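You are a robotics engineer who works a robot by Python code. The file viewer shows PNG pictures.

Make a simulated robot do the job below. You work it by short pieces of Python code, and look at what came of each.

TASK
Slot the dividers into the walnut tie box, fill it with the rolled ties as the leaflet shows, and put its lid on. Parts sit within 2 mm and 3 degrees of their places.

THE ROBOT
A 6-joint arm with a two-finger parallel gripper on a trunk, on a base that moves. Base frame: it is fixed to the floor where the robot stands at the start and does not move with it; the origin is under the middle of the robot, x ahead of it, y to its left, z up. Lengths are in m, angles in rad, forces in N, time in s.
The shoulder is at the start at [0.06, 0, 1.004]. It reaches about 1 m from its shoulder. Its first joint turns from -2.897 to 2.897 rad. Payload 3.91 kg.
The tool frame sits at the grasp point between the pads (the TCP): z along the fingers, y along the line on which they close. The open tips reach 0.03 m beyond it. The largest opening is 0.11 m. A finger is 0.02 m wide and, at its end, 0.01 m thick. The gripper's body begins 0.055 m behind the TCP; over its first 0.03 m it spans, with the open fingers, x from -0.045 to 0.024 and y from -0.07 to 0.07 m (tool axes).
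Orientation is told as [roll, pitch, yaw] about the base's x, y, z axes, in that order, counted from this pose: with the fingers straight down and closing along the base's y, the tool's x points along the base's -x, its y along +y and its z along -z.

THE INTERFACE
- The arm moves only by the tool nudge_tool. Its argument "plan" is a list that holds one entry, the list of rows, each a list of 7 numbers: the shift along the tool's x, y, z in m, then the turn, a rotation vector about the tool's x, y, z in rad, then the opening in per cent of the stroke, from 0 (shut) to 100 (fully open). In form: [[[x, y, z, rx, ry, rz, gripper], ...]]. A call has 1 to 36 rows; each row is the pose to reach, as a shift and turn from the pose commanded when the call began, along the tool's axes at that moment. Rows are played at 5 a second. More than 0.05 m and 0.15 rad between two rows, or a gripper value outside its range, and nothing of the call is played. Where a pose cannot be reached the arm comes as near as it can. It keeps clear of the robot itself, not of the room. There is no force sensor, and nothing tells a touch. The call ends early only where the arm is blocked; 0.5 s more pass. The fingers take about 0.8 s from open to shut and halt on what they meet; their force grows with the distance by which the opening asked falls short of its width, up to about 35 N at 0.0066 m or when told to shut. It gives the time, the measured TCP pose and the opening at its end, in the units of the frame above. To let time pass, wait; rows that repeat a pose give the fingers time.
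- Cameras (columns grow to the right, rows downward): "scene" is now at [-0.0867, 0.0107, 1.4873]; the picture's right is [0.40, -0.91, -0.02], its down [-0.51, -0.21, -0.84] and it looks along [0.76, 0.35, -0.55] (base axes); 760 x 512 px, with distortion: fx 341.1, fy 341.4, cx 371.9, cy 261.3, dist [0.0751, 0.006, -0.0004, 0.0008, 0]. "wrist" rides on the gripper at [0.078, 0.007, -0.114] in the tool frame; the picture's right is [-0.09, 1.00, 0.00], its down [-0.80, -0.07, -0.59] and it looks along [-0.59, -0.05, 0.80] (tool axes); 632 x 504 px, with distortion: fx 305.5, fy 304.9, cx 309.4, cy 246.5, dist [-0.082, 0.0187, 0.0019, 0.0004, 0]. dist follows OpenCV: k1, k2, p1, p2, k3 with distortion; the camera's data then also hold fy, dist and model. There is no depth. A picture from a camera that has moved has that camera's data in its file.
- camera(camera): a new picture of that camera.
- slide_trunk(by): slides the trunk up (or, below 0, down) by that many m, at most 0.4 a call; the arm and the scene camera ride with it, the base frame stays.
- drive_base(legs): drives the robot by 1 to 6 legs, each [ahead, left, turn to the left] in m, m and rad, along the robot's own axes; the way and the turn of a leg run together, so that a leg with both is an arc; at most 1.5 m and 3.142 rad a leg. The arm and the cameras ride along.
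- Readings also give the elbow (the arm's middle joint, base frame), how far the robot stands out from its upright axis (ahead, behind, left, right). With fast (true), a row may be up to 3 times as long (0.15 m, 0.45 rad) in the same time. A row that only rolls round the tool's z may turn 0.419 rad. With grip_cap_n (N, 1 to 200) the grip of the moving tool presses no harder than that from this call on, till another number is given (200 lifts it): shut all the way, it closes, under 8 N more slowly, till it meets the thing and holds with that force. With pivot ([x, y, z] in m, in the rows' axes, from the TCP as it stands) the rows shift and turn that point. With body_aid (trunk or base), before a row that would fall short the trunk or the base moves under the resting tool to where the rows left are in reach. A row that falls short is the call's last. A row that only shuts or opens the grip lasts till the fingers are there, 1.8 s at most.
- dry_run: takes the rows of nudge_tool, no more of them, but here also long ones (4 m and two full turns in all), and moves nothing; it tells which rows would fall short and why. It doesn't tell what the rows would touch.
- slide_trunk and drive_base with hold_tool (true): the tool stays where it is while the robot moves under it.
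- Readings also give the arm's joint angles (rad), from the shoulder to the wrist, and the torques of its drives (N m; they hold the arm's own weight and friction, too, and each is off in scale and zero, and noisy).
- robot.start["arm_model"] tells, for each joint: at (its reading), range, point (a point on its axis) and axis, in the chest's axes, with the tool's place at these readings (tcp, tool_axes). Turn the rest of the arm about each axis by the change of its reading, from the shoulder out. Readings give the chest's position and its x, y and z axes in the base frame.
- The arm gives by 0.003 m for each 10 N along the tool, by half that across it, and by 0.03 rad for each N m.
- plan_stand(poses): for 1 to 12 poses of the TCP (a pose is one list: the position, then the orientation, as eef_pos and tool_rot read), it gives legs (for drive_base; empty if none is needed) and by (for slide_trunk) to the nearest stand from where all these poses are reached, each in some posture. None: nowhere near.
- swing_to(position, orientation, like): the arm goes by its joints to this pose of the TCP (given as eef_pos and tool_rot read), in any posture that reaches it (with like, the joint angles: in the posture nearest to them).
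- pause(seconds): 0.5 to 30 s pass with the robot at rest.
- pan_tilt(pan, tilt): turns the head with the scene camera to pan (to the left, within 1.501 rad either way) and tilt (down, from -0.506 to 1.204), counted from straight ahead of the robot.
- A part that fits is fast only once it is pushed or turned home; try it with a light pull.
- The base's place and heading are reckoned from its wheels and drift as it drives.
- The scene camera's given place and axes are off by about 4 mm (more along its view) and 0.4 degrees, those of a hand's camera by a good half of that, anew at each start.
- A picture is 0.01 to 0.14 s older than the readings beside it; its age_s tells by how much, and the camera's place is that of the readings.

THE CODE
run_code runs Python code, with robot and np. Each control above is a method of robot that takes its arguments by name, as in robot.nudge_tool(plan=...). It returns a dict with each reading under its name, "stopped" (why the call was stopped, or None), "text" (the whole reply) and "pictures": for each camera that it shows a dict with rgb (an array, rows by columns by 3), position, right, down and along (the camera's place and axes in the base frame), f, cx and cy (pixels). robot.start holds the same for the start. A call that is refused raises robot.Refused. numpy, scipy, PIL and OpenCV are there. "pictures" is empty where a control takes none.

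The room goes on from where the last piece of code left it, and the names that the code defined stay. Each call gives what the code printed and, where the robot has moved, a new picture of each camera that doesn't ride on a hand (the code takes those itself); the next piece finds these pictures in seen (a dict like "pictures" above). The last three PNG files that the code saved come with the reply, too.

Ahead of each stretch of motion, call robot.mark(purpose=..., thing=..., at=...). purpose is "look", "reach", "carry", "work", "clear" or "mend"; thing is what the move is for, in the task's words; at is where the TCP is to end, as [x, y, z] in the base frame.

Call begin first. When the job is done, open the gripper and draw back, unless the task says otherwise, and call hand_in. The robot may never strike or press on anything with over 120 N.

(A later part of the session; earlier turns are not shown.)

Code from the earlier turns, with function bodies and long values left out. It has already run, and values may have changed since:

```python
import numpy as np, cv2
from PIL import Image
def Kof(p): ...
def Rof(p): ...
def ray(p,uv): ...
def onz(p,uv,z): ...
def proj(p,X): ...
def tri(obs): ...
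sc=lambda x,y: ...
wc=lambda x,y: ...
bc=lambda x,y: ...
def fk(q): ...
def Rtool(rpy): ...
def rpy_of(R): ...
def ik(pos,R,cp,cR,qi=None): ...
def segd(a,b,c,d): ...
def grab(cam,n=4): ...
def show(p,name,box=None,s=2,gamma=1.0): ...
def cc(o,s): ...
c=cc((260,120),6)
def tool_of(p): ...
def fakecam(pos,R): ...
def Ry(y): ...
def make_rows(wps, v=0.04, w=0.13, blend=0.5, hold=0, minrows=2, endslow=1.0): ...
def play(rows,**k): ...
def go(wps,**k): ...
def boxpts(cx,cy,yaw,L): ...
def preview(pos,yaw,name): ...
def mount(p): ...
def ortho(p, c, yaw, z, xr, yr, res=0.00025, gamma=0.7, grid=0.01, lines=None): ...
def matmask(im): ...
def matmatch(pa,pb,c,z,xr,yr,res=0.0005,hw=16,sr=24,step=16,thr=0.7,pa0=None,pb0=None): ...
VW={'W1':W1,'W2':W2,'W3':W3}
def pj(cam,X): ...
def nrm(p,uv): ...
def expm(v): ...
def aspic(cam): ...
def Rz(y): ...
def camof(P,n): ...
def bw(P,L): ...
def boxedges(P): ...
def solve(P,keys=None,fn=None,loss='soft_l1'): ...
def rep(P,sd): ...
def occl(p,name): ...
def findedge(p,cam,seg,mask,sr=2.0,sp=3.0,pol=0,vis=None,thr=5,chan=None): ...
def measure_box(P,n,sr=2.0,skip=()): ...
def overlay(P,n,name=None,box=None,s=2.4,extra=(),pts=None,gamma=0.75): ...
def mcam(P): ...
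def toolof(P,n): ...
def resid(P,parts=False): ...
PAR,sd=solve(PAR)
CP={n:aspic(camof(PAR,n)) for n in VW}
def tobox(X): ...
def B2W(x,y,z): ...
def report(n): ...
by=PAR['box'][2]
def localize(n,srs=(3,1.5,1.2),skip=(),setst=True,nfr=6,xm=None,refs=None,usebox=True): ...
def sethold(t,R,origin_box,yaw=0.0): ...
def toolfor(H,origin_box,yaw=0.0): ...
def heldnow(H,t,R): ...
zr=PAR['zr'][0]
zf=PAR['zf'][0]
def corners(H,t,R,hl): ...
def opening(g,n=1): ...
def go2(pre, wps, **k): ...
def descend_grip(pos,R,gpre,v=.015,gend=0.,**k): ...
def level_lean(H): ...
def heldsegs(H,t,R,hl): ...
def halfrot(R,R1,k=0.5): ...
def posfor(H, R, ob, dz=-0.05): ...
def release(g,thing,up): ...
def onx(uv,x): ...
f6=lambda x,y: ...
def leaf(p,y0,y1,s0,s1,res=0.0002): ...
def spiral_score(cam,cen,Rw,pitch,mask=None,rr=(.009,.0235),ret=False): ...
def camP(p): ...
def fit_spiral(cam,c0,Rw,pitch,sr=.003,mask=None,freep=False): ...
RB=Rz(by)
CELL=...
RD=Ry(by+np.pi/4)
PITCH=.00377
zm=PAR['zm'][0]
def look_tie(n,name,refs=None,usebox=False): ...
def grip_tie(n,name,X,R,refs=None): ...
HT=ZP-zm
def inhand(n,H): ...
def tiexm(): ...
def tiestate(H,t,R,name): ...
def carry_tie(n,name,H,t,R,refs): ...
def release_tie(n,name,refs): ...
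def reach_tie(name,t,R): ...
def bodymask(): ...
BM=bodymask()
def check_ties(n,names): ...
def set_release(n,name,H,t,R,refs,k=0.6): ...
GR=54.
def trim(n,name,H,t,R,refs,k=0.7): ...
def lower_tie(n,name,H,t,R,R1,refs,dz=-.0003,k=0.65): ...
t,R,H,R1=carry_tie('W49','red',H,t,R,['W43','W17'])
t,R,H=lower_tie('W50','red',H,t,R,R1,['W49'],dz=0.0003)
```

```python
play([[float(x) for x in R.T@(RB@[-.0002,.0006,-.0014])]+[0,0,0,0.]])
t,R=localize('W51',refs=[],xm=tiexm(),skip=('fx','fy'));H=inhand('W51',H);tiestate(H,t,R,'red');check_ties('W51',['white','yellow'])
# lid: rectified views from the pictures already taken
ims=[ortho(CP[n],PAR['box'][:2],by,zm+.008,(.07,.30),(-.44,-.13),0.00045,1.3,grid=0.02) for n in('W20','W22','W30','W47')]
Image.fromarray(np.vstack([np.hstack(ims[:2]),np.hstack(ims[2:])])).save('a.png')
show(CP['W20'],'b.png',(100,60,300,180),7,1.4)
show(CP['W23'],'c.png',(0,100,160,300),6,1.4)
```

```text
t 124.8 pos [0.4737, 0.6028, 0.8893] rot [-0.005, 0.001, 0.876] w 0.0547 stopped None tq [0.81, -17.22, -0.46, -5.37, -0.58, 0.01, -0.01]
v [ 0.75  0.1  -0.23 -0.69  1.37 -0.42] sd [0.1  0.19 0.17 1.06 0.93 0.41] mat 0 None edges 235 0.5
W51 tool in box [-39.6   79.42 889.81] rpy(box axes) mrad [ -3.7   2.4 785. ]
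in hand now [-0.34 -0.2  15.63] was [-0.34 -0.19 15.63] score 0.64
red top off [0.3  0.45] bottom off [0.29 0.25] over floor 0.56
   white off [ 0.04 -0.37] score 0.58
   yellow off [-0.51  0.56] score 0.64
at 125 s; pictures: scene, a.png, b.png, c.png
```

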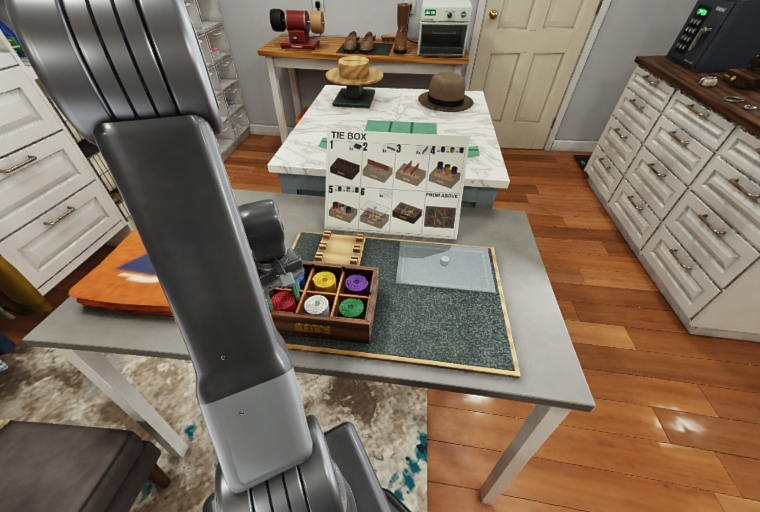

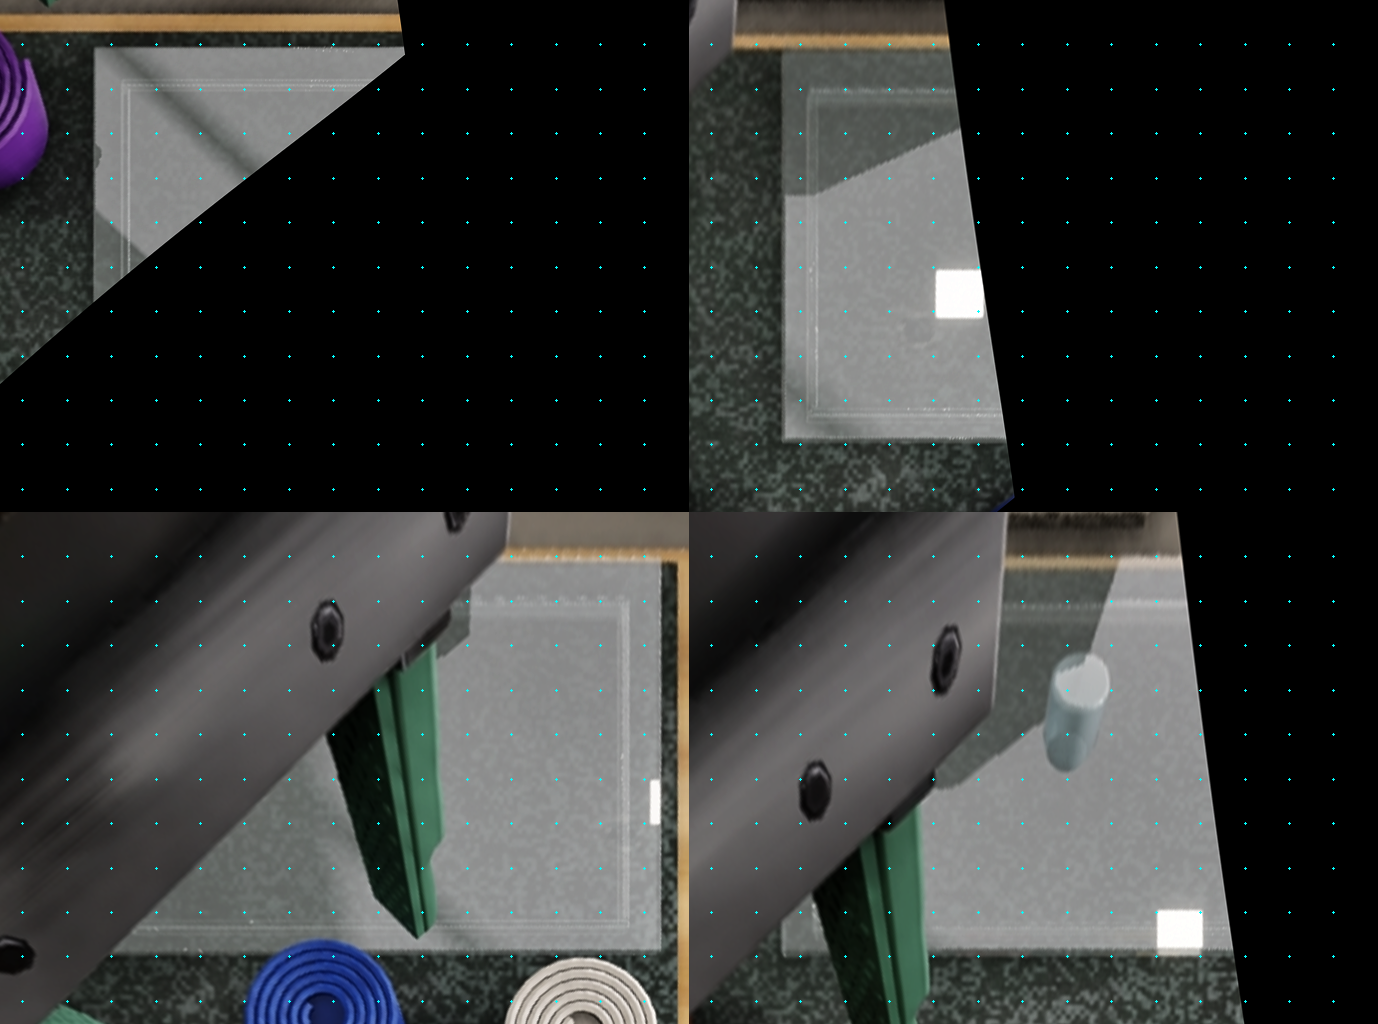

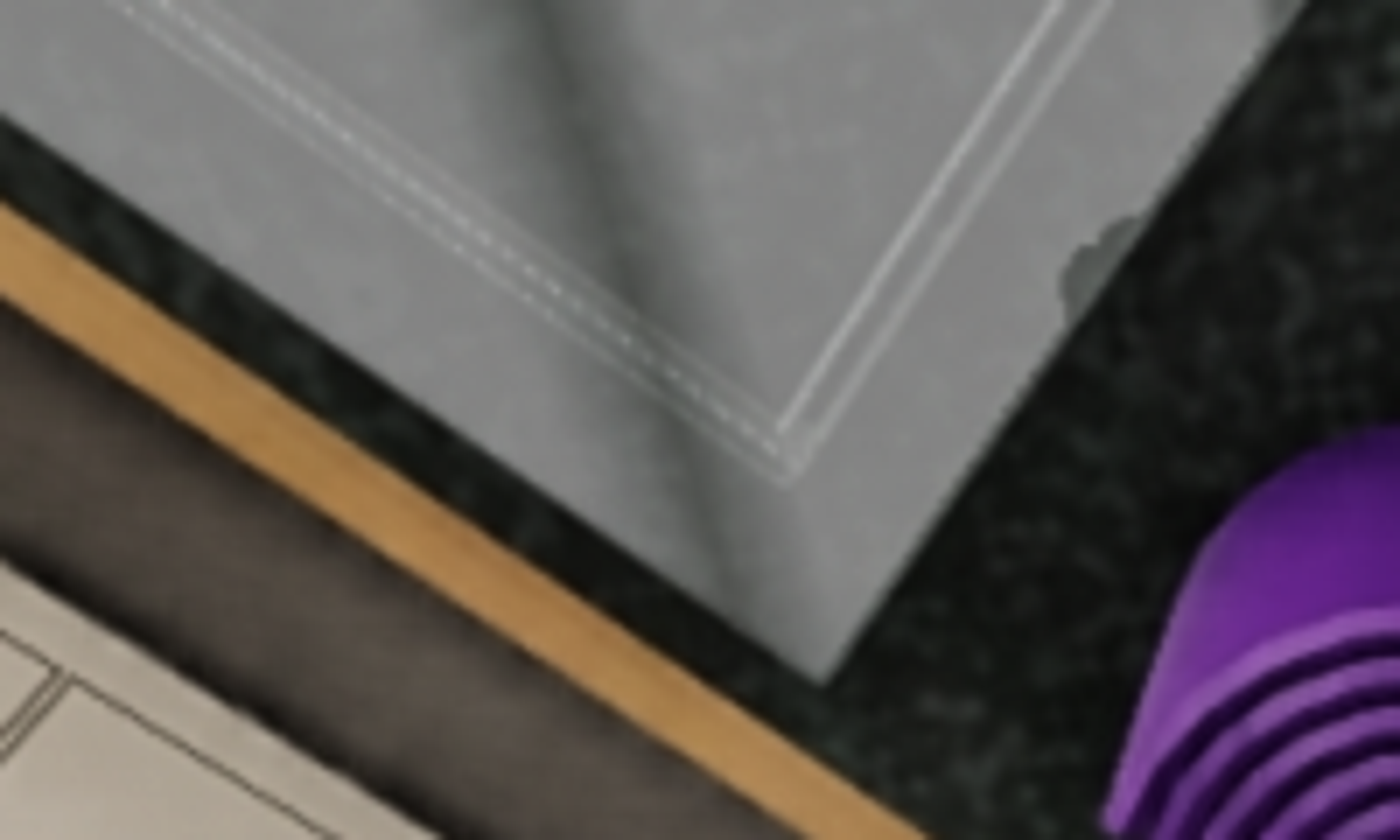

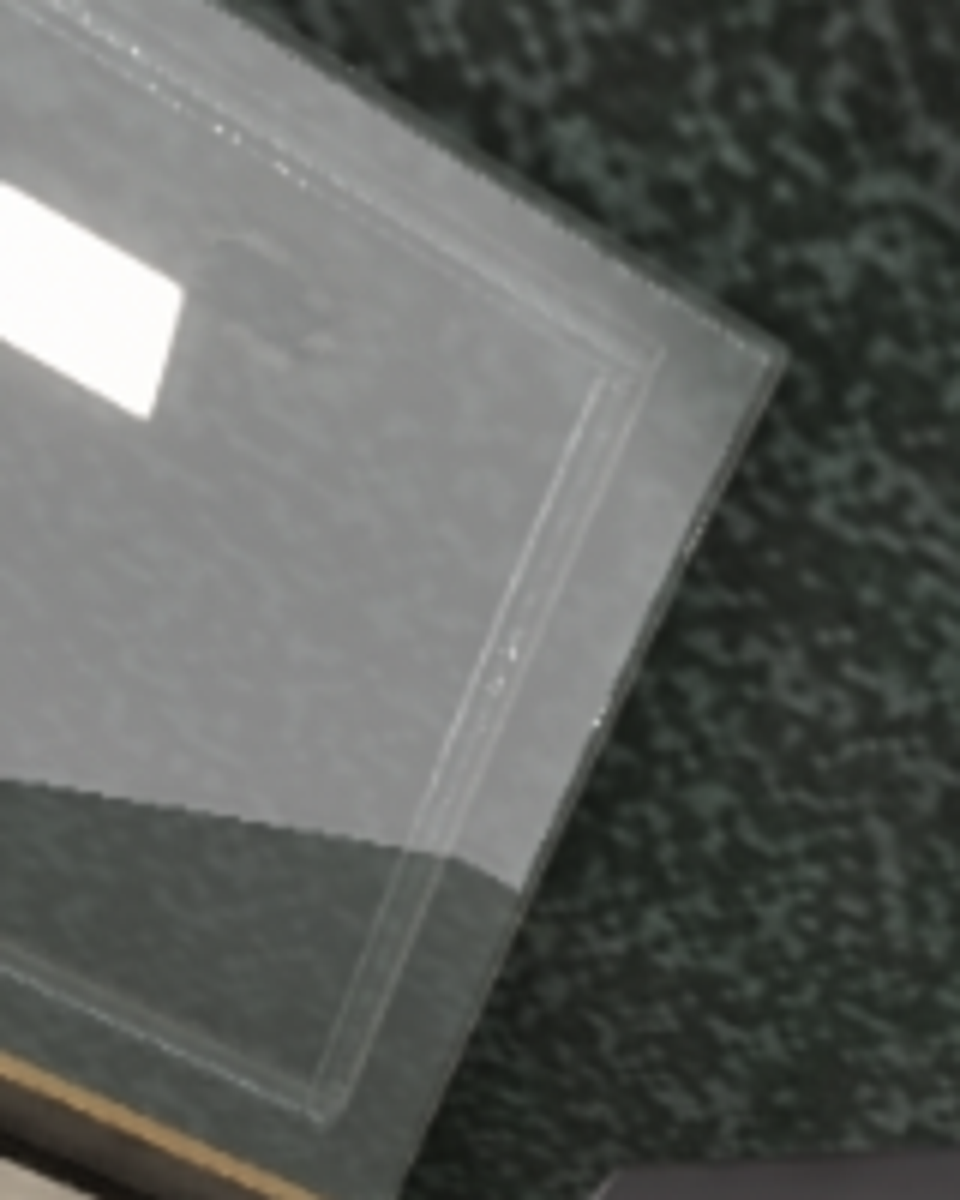

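```python
LID=dict(c=np.array([.191,-.300,0.0]),z=np.array([zm+.008]),h=np.array([.088,.1277]))
def lidsegs(o,M,h):
    c_=lambda x,y:o+M@np.array([x,y,0])
    return {('x',s):np.array([c_(s*h[0],-h[1]+.005),c_(s*h[0],h[1]-.005)]) for s in(1,-1)}|{('y',s):np.array([c_(-h[0]+.005,s*h[1]),c_(h[0]-.005,s*h[1])]) for s in(1,-1)}
def lidw(L): return lidsegs(B2W(L['c'][0],L['c'][1],L['z'][0]),Rz(by+L['c'][2]),L['h'])
def colmask(p):
    f=cv2.GaussianBlur(p['rgb'].astype(np.float32),(0,0),1);sat=(f.max(2)-f.min(2))/(f.max(2)+1)
    return cv2.dilate(((sat>.35)|(f.min(2)>205)).astype(np.uint8),np.ones((7,7),np.uint8))
def lidmeas(p,cam,segs,sr,extra=None,thr=14):
    m=cv2.dilate(BM,np.ones((9,9),np.uint8))|colmask(p);m[:3]=1;m[:,:3]=1;m[:,-3:]=1
    if extra is not None: m=m|extra
    cen=np.mean([s.mean(0) for s in segs.values()],0);out=[]
    for k,seg in segs.items():
        N=np.cross(seg[0]-cam[0],seg[1]-cam[0]);pol=np.sign(N@(cen-cam[0]))
        uv=findedge(p,cam,seg,m,sr,pol=pol,chan=[.33,.33,.33],thr=thr)
        if len(uv): out.append((k,nrm(p,uv),uv))
    return out
LV=['W20','W21','W22','W23','W27','W30','W31','W38','W41','W42','W47','W48']
for sr in(3,2,1.5):
    LM={n:lidmeas(CP[n],camP(CP[n]),lidw(LID),sr) for n in LV};CC={n:camP(CP[n]) for n in LV}
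    def fl(L):
        E=lidw(L);o_=[]
        for n in LV:
            o,M,p=CC[n]
            for k,ra,uv in LM[n]:
                N=np.cross(E[k][0]-o,E[k][1]-o)@M;o_.append(ra@N/np.linalg.norm(N[:2])*p['f']/.6)
        return np.concatenate(o_)
    LID,sd=solve(LID,None,fl)
rep(LID,sd);print(len(fl(LID)),np.sqrt((fl(LID)**2).mean()),'zm',zm)
Image.fromarray(np.vstack([np.hstack([overlay(PAR,n,s=1.2,extra=list(lidw(LID).values()),pts=np.vstack([x[2] for x in LM[n]]),gamma=1) for n in ns]) for ns in(('W20','W22'),('W30','W47'),('W41','W38'))])).save('a.png')
Image.fromarray(np.hstack([cv2.resize(CP[n]['rgb'][245:325,15:95],None,fx=9,fy=9,interpolation=cv2.INTER_CUBIC) for n in('W47','W48')])).save('b.png')
```

```text
c [ 189.92 -299.25    1.57] +- [0.05 0.02 0.24]
z [821.7] +- [0.06]
h [ 88.15 127.3 ] +- [0.02 0.02]
1233 0.8773852526067107 zm 0.8117146783062841
at 125 s; pictures: a.png, b.png
```

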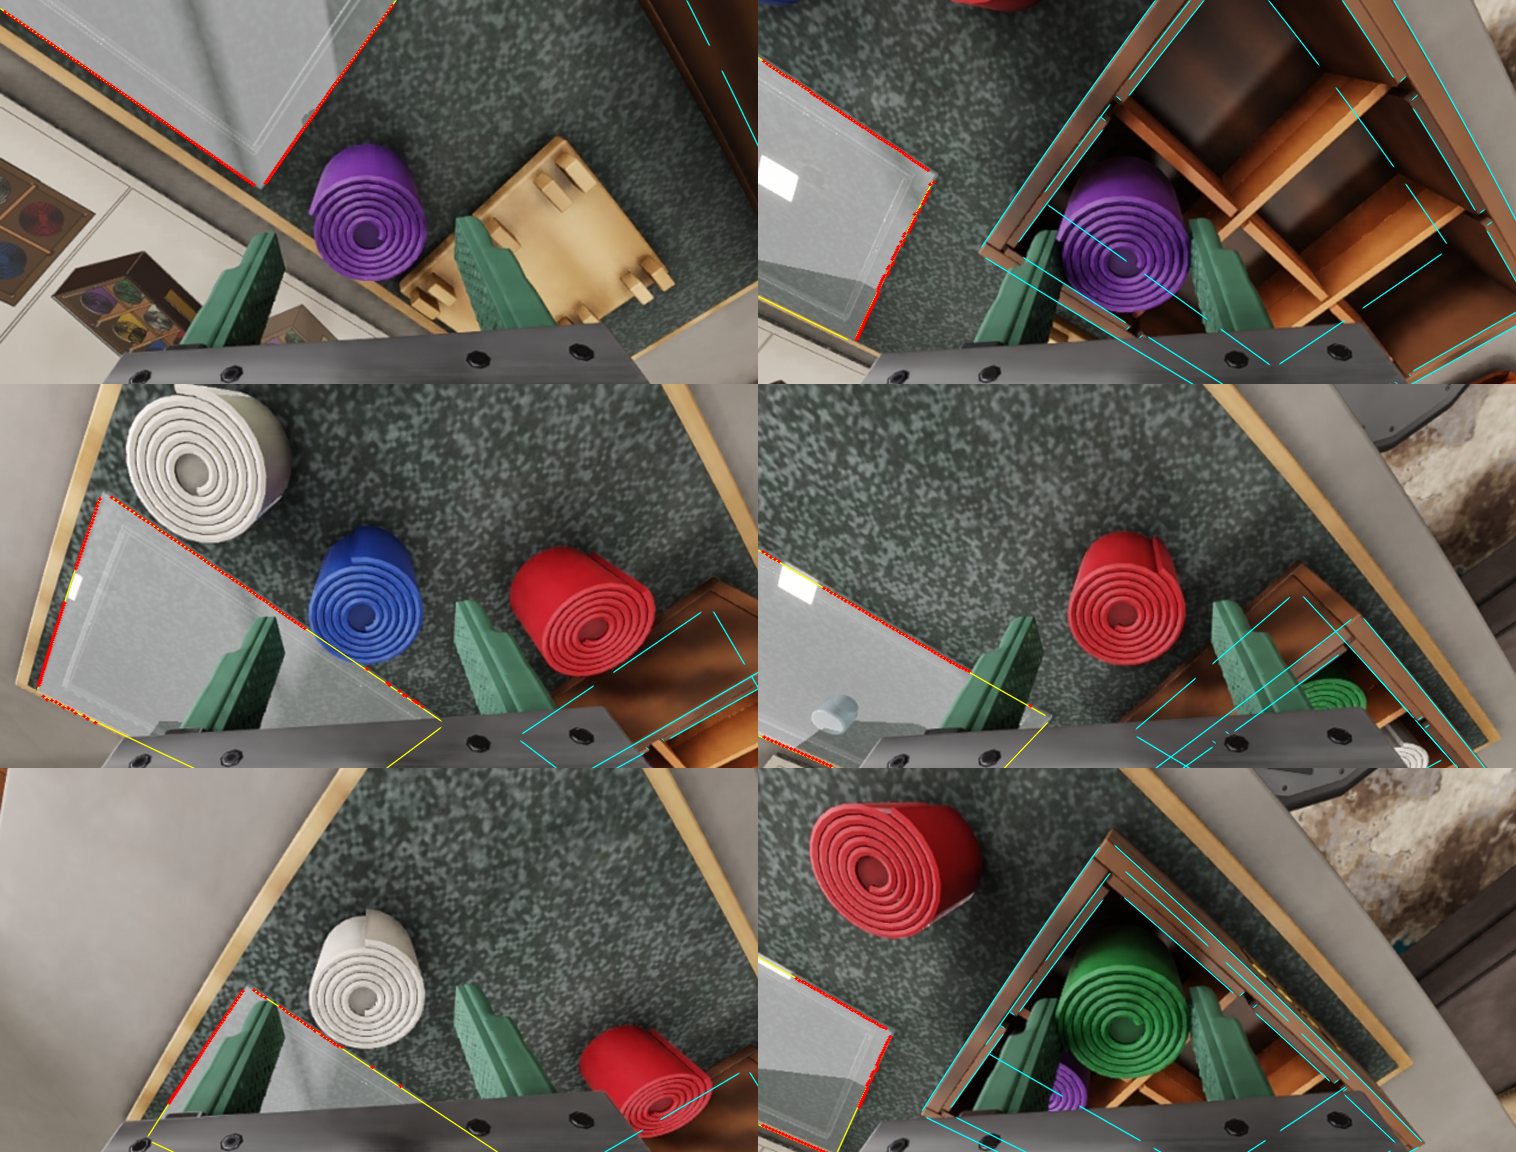

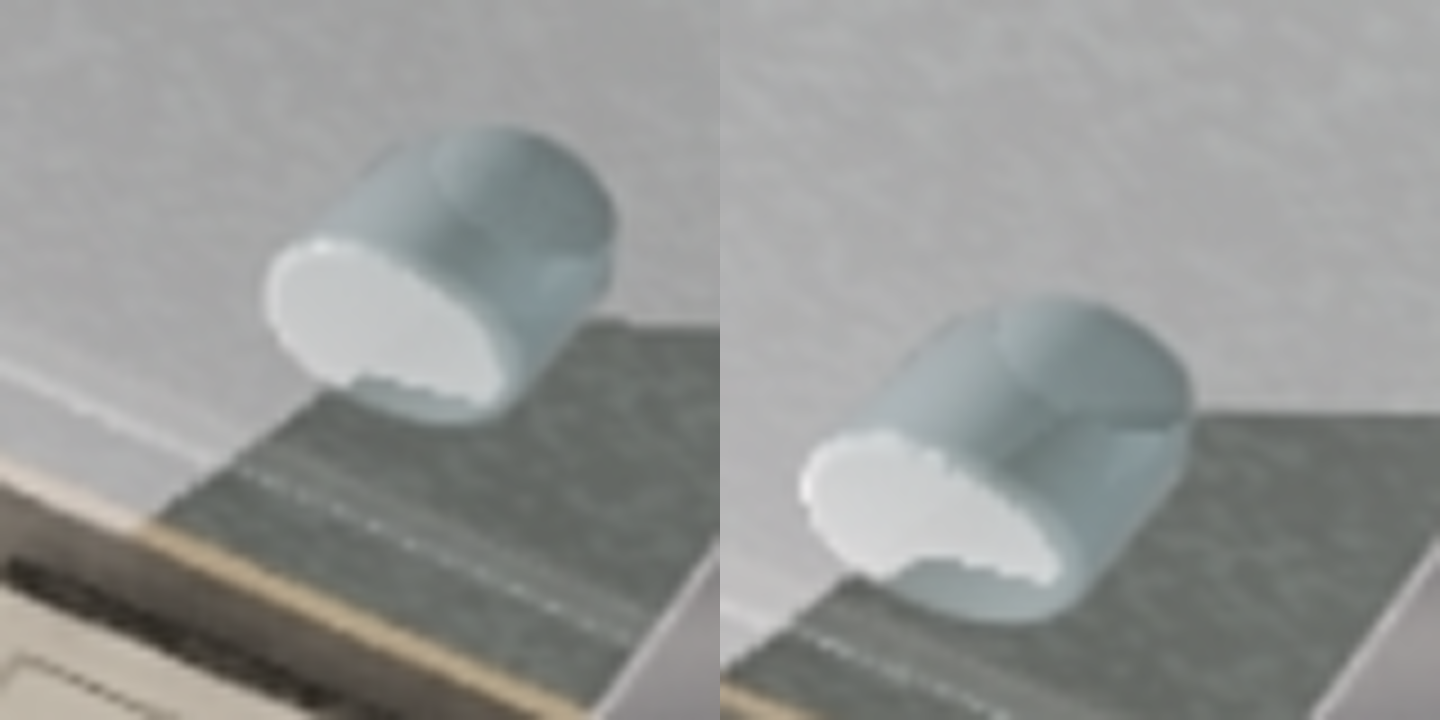

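```python
k9=cc((15,245),9)
for n,uv in(('W47',k9(388,330)),('W48',k9(935-720+0,525)),('S1',c(1110,831))):
    for z in(.838,.842,.846): print(n,z,tobox(onz(CP[n],uv,z)))
print(np.linalg.norm(np.diff(onz(CP['W47'],[k9(266,290),k9(510,372)],.842),axis=0)))
t,R=release_tie('W52','red',[]);check_ties('W52',['white','yellow'])
```

```text
W47 0.838 [ 0.196  -0.3012  0.838 ]
W47 0.842 [ 0.19  -0.3    0.842]
W47 0.846 [ 0.1841 -0.2988  0.846 ]
W48 0.838 [ 0.1968 -0.3016  0.838 ]
W48 0.842 [ 0.1899 -0.3002  0.842 ]
W48 0.846 [ 0.183  -0.2988  0.846 ]
S1 0.838 [ 0.1943 -0.2986  0.838 ]
S1 0.842 [ 0.1898 -0.2979  0.842 ]
S1 0.846 [ 0.1853 -0.2973  0.846 ]
0.022207794930262096
t 125.9 pos [0.4742, 0.6025, 0.8894] rot [-0.005, 0.002, 0.875] w 0.0593 stopped None tq [0.65, -17.16, -0.46, -5.36, -0.6, 0.12, 0.02]
v [ 0.89 -0.66 -0.36 -0.52  2.11 -1.45] sd [0.1  0.2  0.17 1.13 0.95 0.42] mat 0 None edges 233 0.47
W52 tool in box [-38.84  78.57 889.81] rpy(box axes) mrad [ -4.1   4.5 784.9]
   red off [0.27 0.13] score 0.65
   white off [ 0.09 -0.28] score 0.59
   yellow off [-0.47  0.63] score 0.64
at 126 s; pictures: scene
```

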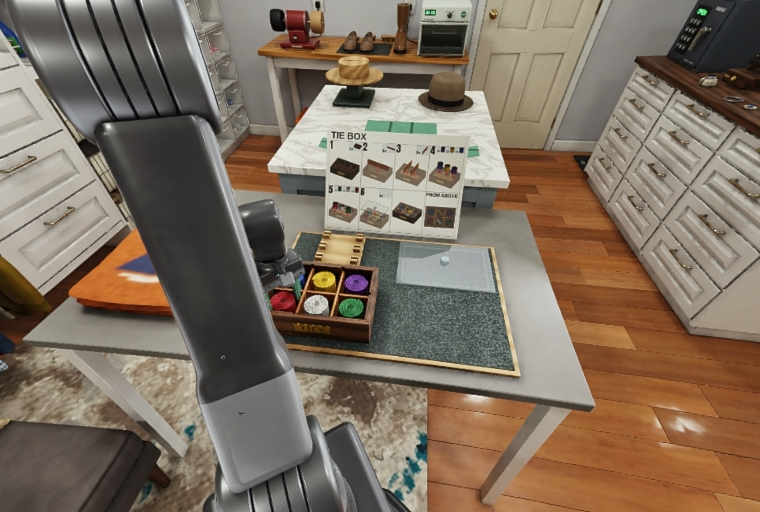

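```python
KN=(.190,-.2995);ZK=.8537
tg=B2W(*KN,ZK);robot.mark(purpose='reach',thing='lid',at=[float(x) for x in tg])
dv=tg-t;dv[2]=0;u=dv/np.linalg.norm(dv);hi=lambda p_,z:np.array([p_[0],p_[1],z])
r=go([(hi(t,.91),R,GR,.015),(hi(t,.932),R,GR,.025),(hi(t+u*.03,.947),RD,GR,.035),(hi(tg-u*.08,.94),RD,42),(hi(tg,.905),RD,42,.035),(hi(tg,.882),RD,42,.02)])
t,R=localize('W53',refs=['W30','W41','W47'],usebox=False)
def knobsegs(o,M):
    th=np.linspace(0,2*np.pi,25);S=[]
    for z in(0,.02):
        ring=np.c_[.011*np.cos(th),.011*np.sin(th),0*th+z]@M.T+o;S+=[(ring[i],ring[i+1]) for i in range(24)]
    return S
lo=B2W(LID['c'][0],LID['c'][1],LID['z'][0])
overlay(PAR,'W53','a.png',extra=list(lidw(LID).values())+knobsegs(lo,RB),gamma=1)
```

```text
t 130.6 pos [0.7384, 0.2452, 0.8801] rot [0.001, -0.01, 0.88] w 0.0463 stopped None tq [0.83, -27.16, -0.54, -8.84, -0.82, 0.13, 0.0]
v [-1.65 -0.84 -1.45 -0.75 -0.14 -1.65] sd [0.21 0.15 0.17 0.82 1.06 0.4 ] mat 163 2.72 edges 0 None
W53 tool in box [ 190.   -298.51  880.25] rpy(box axes) mrad [  3.5  -6.7 789.4]
at 131 s; pictures: scene, a.png
```

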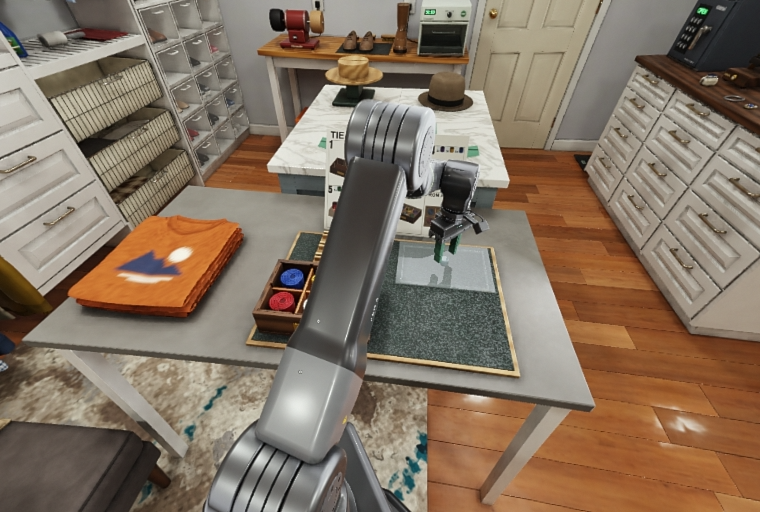

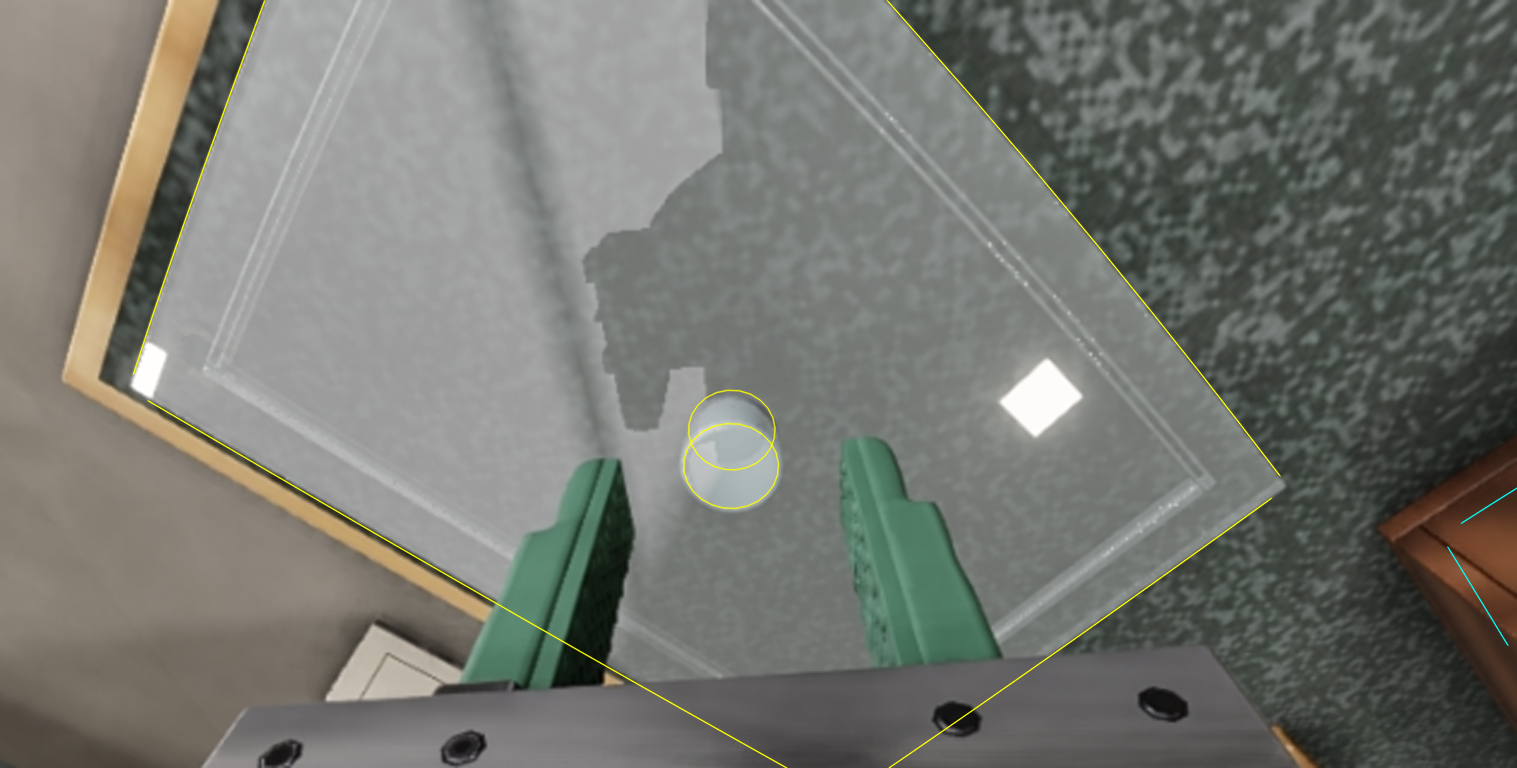

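```python
r=descend_grip(B2W(.190,-.2992,ZK),halfrot(R,RD,.5),28,v=.015,grip_cap_n=30)
t,R=localize('W54',refs=['W30','W47'],usebox=False)
def fit_lid_inhand(n,H0,srs=(3,2,1.5),prior=(.002,.02),extra=None,thr=10):
    p=VW[n];cam=(*mcam(PAR)[:2],p);Q={'d':np.zeros(6)}
    HH=lambda Q:(H0[0]+H0[1]@Q['d'][:3],H0[1]@expm(Q['d'][3:]))
    fm=occl(p,'W') if 'xm' not in p else occl({'rgb':p['rgb']},'W')
    for sr in srs:
        me=lidmeas(p,cam,lidsegs(*HH(Q),LID['h']),sr,extra=fm if extra is None else fm|extra,thr=thr)
        def f(Q):
            E=lidsegs(*HH(Q),LID['h']);o_=[Q['d'][:3]/prior[0],Q['d'][3:]/prior[1]]
            for k,ra,uv in me:
                N=np.cross(E[k][0]-cam[0],E[k][1]-cam[0])@cam[1];o_.append(ra@N/np.linalg.norm(N[:2])*p['f']/.6)
            return np.concatenate(o_)
        Q,sd=solve(Q,None,f)
    print('lid in hand: change',(Q['d']*1e3).round(2),'sd',(sd['d']*1e3).round(2),{k:len(uv) for k,_,uv in me},'rms',np.sqrt((f(Q)[6:]**2).mean()).round(2))
    return HH(Q),np.vstack([x[2] for x in me])
H0=sethold(t,R,(LID['c'][0],LID['c'][1],LID['z'][0]),LID['c'][2]);print(H0[0])
HL,pts=fit_lid_inhand('W54',H0);print(HL[0]);heldnow(HL,t,R)
def lidshow(n,HL,t,R,pts=None,name='a.png',gamma=1):
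    o,M=t+R@HL[0],R@HL[1];return overlay(PAR,n,name,extra=list(lidsegs(o,M,LID['h']).values())+knobsegs(o,M),gamma=gamma,pts=pts)
lidshow('W54',HL,t,R,pts);
```

```text
t 132.2 pos [0.7379, 0.2468, 0.8543] rot [-0.005, -0.005, 0.88] w 0.0232 stopped None tq [0.54, -26.26, -0.59, -6.66, -0.62, 0.5, -0.01]
v [-0.47 -0.13 -0.16 -0.26  0.59 -1.08] sd [0.18 0.13 0.16 0.78 0.95 0.47] mat 122 0.6 edges 0 None
W54 tool in box [ 189.43 -298.09  854.77] rpy(box axes) mrad [ -4.5  -5.1 789.1]
[ 0.0007 -0.001   0.0331]
lid in hand: change [-0.76  0.38 -0.2   2.64 -2.4  -1.98] sd [0.03 0.1  0.07 1.43 1.61 0.39] {('x', 1): 7, ('x', -1): 124, ('y', 1): 16, ('y', -1): 67} rms 0.27
[ 0.0009 -0.0002  0.0333]
held in box [ 189.16 -298.88  821.5 ] rpy mrad [ 2.6 -2.4 -0.4]
at 132 s; pictures: scene, a.png
```

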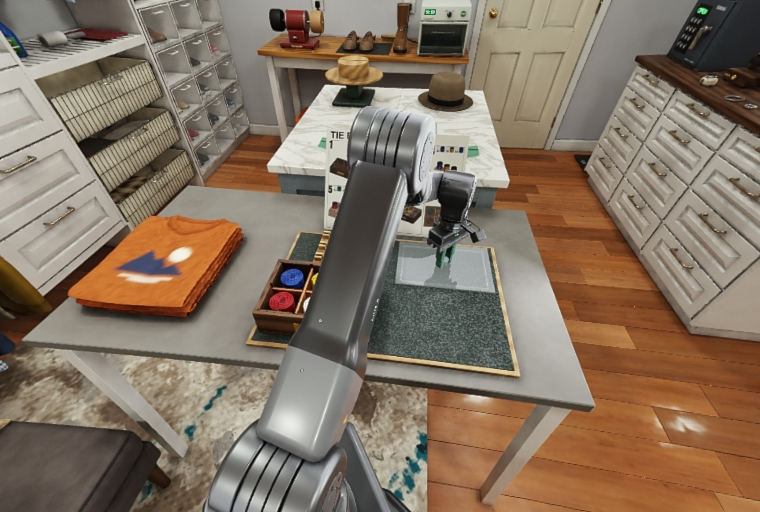

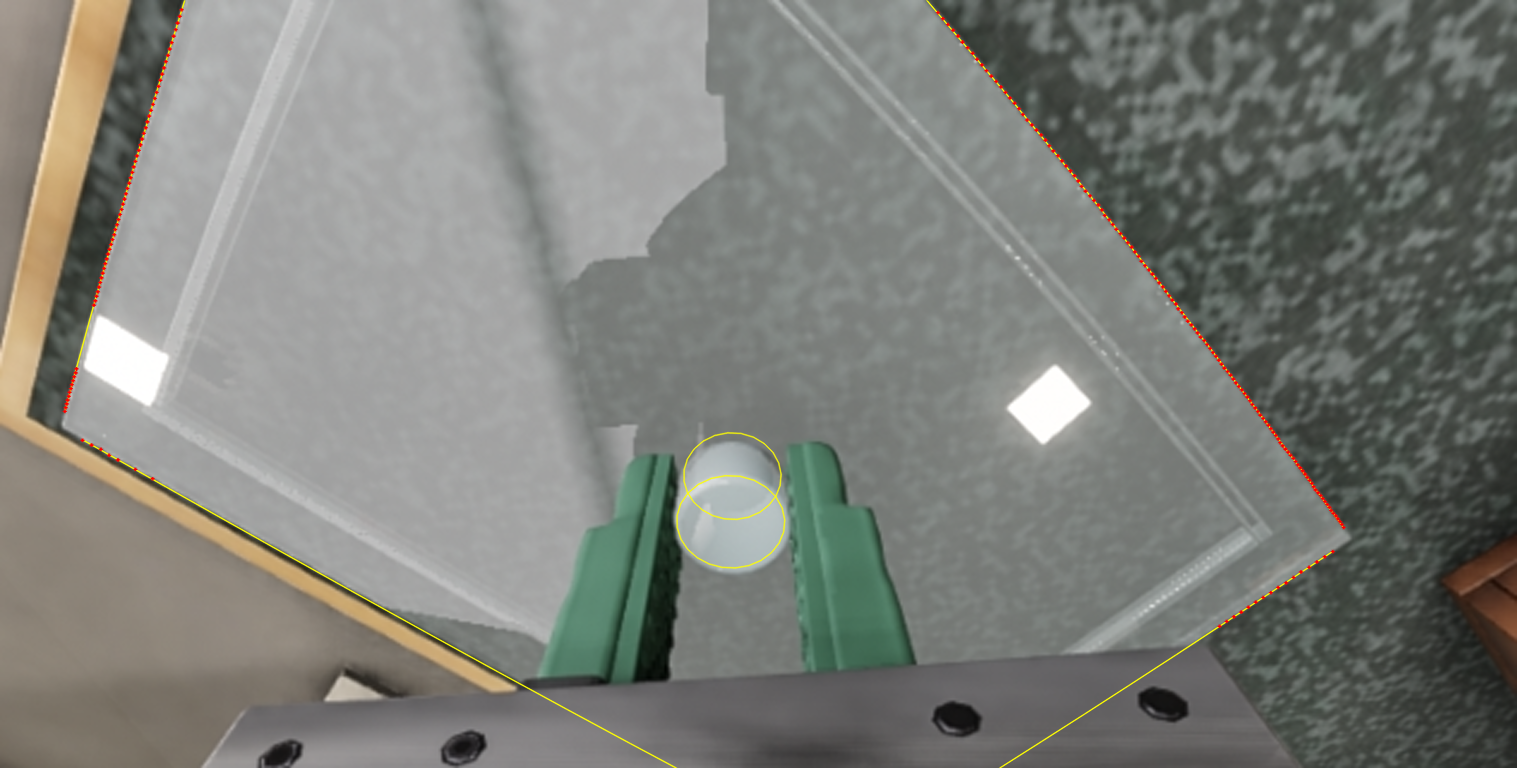

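```python
def orthoM(cam,o,M,xr,yr,res,grid=0.005,lo=None,hi_=None):
    xs=np.arange(xr[1],xr[0],-res);ys=np.arange(yr[1],yr[0],-res);X,Y=np.meshgrid(xs,ys,indexing='ij')
    uv=pj(cam,np.c_[X.ravel(),Y.ravel(),np.zeros(X.size)]@M.T+o).clip(-50,2000).astype(np.float32)
    im=cv2.remap(cam[2]['rgb'].astype(np.float32),uv[:,0].reshape(X.shape),uv[:,1].reshape(X.shape),cv2.INTER_CUBIC)
    if lo is not None: im=(im-lo)/(hi_-lo)*255
    im=im.clip(0,255).astype(np.uint8)
    if grid:
        for gx in np.arange(np.ceil(xr[0]/grid),xr[1]/grid)*grid:
            for gy in np.arange(np.ceil(yr[0]/grid),yr[1]/grid)*grid:
                cv2.circle(im,(int(round((yr[1]-gy)/res)),int(round((xr[1]-gx)/res))),1,(255,0,0) if abs(gx)<1e-9 or abs(gy)<1e-9 else (0,255,255),-1)
    return im
c54=(*mcam(PAR)[:2],VW['W54']);c53=camP(CP['W53'])
ims=[orthoM(c54,HL[0]+HL[1]@[0,0,dz],HL[1],(-.02,.02),(-.02,.02),.0001,lo=90,hi_=220) for dz in(0,.02)]+[orthoM(c53,lo+[0,0,dz],Rz(by+LID['c'][2]),(-.02,.02),(-.02,.02),.0001,lo=90,hi_=220) for dz in(0,.02)]
Image.fromarray(np.vstack([np.hstack(ims[:2]),np.hstack(ims[2:])])).save('a.png')
Image.fromarray(orthoM(c54,HL[0]+HL[1]@[0,0,-.004],HL[1],(-.1,.1),(-.14,.14),.0002,grid=0.01,lo=60,hi_=200)).save('b.png')
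```

```text
at 132 s; pictures: a.png, b.png
```

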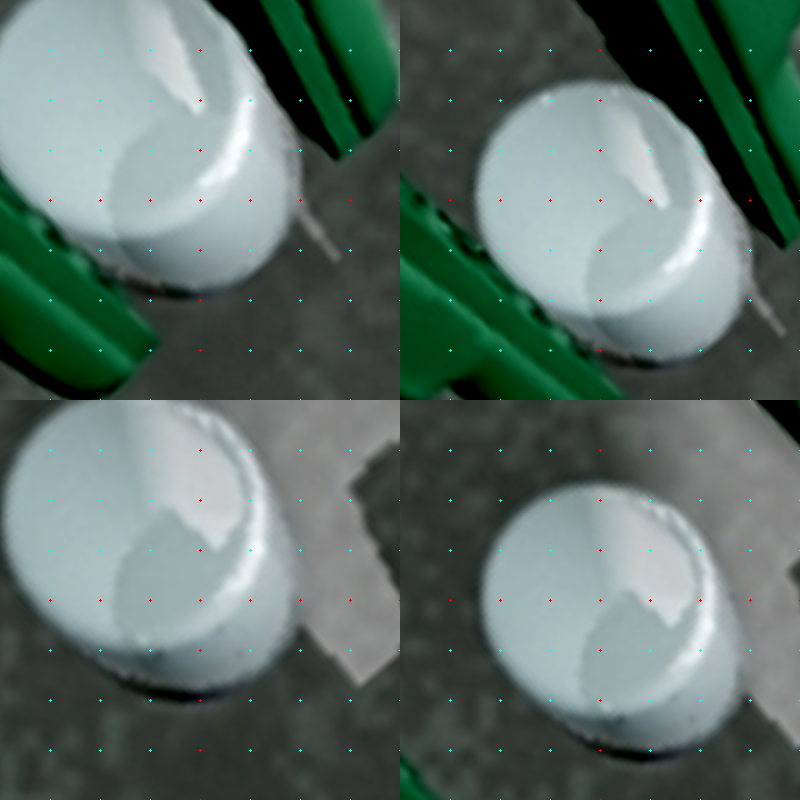

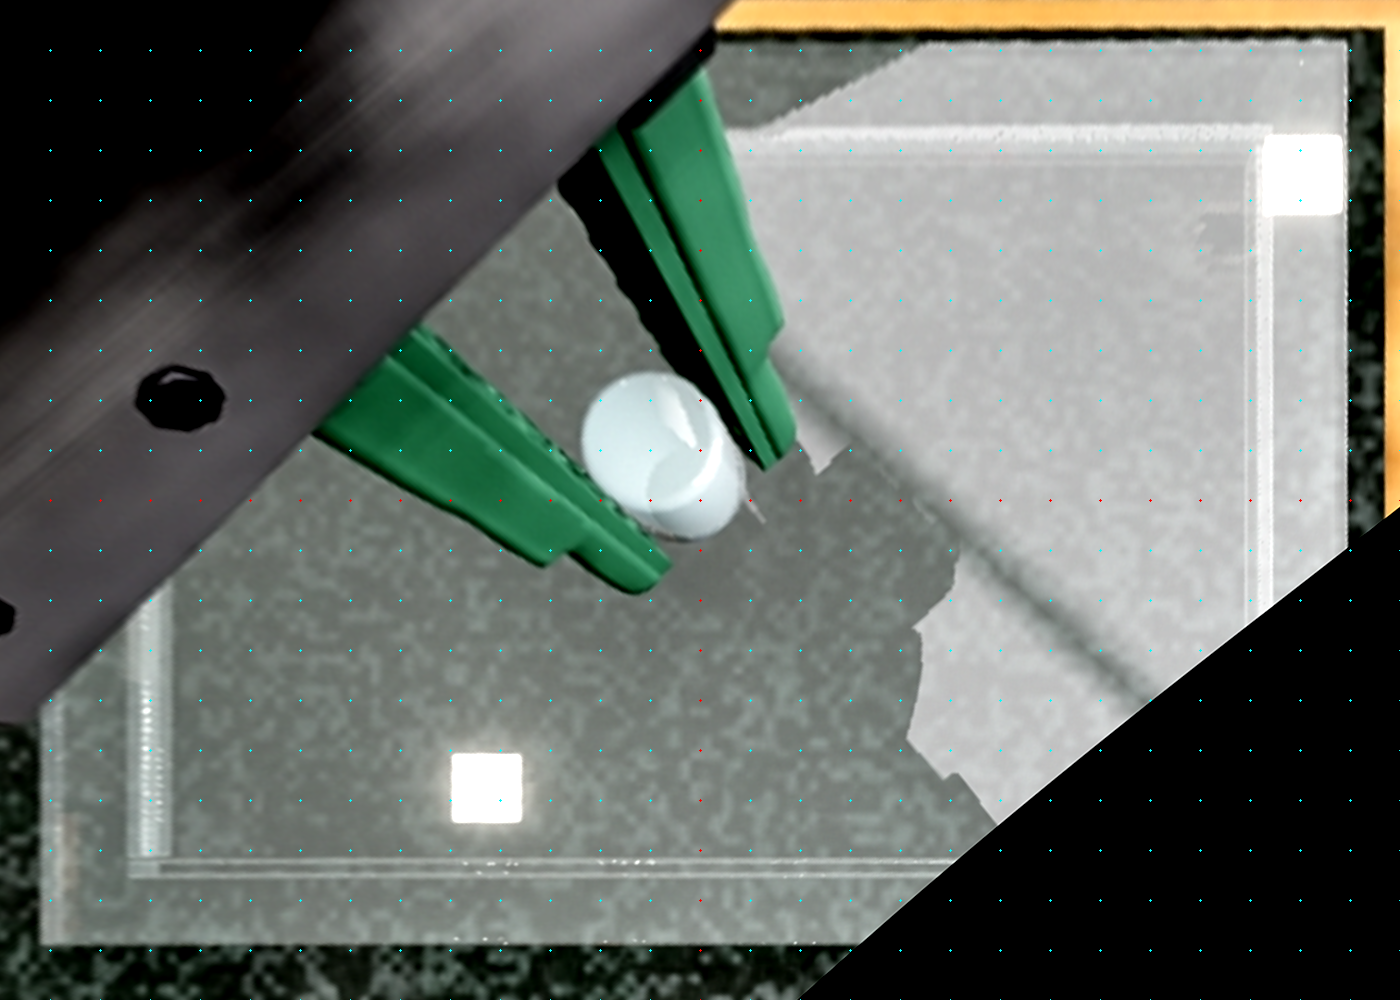

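```python
HLn=(HL[0],H0[1]@expm([0,0,-.002]))
ZL=zr+.004
t1,R1=toolfor(HLn,(0,0,zr+.010+.010))
robot.mark(purpose='carry',thing='lid',at=[float(x) for x in toolfor(HLn,(0,0,ZL))[0]])
dv=t1-t;dv[2]=0;u=dv/np.linalg.norm(dv)
r=go([(hi(t,.87),R,0,.012),(hi(t,.925),R,0,.025),(hi(t+u*.03,.955),R1,0,.03),(hi(t1-u*.015,.955),R1,0,.035),(t1,R1,0,.015)],hold=1)
t,R=localize('W55',refs=['W27','W22','W43','W17'],usebox=False)
HL,pts=fit_lid_inhand('W55',HL);heldnow(HL,t,R)
lidshow('W55',HL,t,R,pts);show(VW['W55'],'b.png',(0,0,632,320),2.4)
```

```text
t 136.9 pos [0.5234, 0.526, 0.9362] rot [-0.003, -0.004, 0.881] w 0.0229 stopped None tq [0.77, -17.37, -0.59, -7.2, -0.85, -0.04, 0.03]
v [-1.39  0.46 -0.63  2.36 -0.38 -1.3 ] sd [0.17 0.32 0.26 0.9  0.71 0.54] mat 439 0.42 edges 0 None
W55 tool in box [  2.51  -0.36 936.99] rpy(box axes) mrad [ -1.3  -4.  788. ]
lid in hand: change [-0.23  0.06 -0.59 -5.47 -0.45 -0.55] sd [0.11 0.12 0.44 3.75 2.44 0.99] {('x', 1): 31, ('x', -1): 78, ('y', -1): 81} rms 0.23
held in box [  1.91  -1.04 903.13] rpy mrad [-1.3  0.2 -2. ]
at 137 s; pictures: scene, a.png, b.png
```

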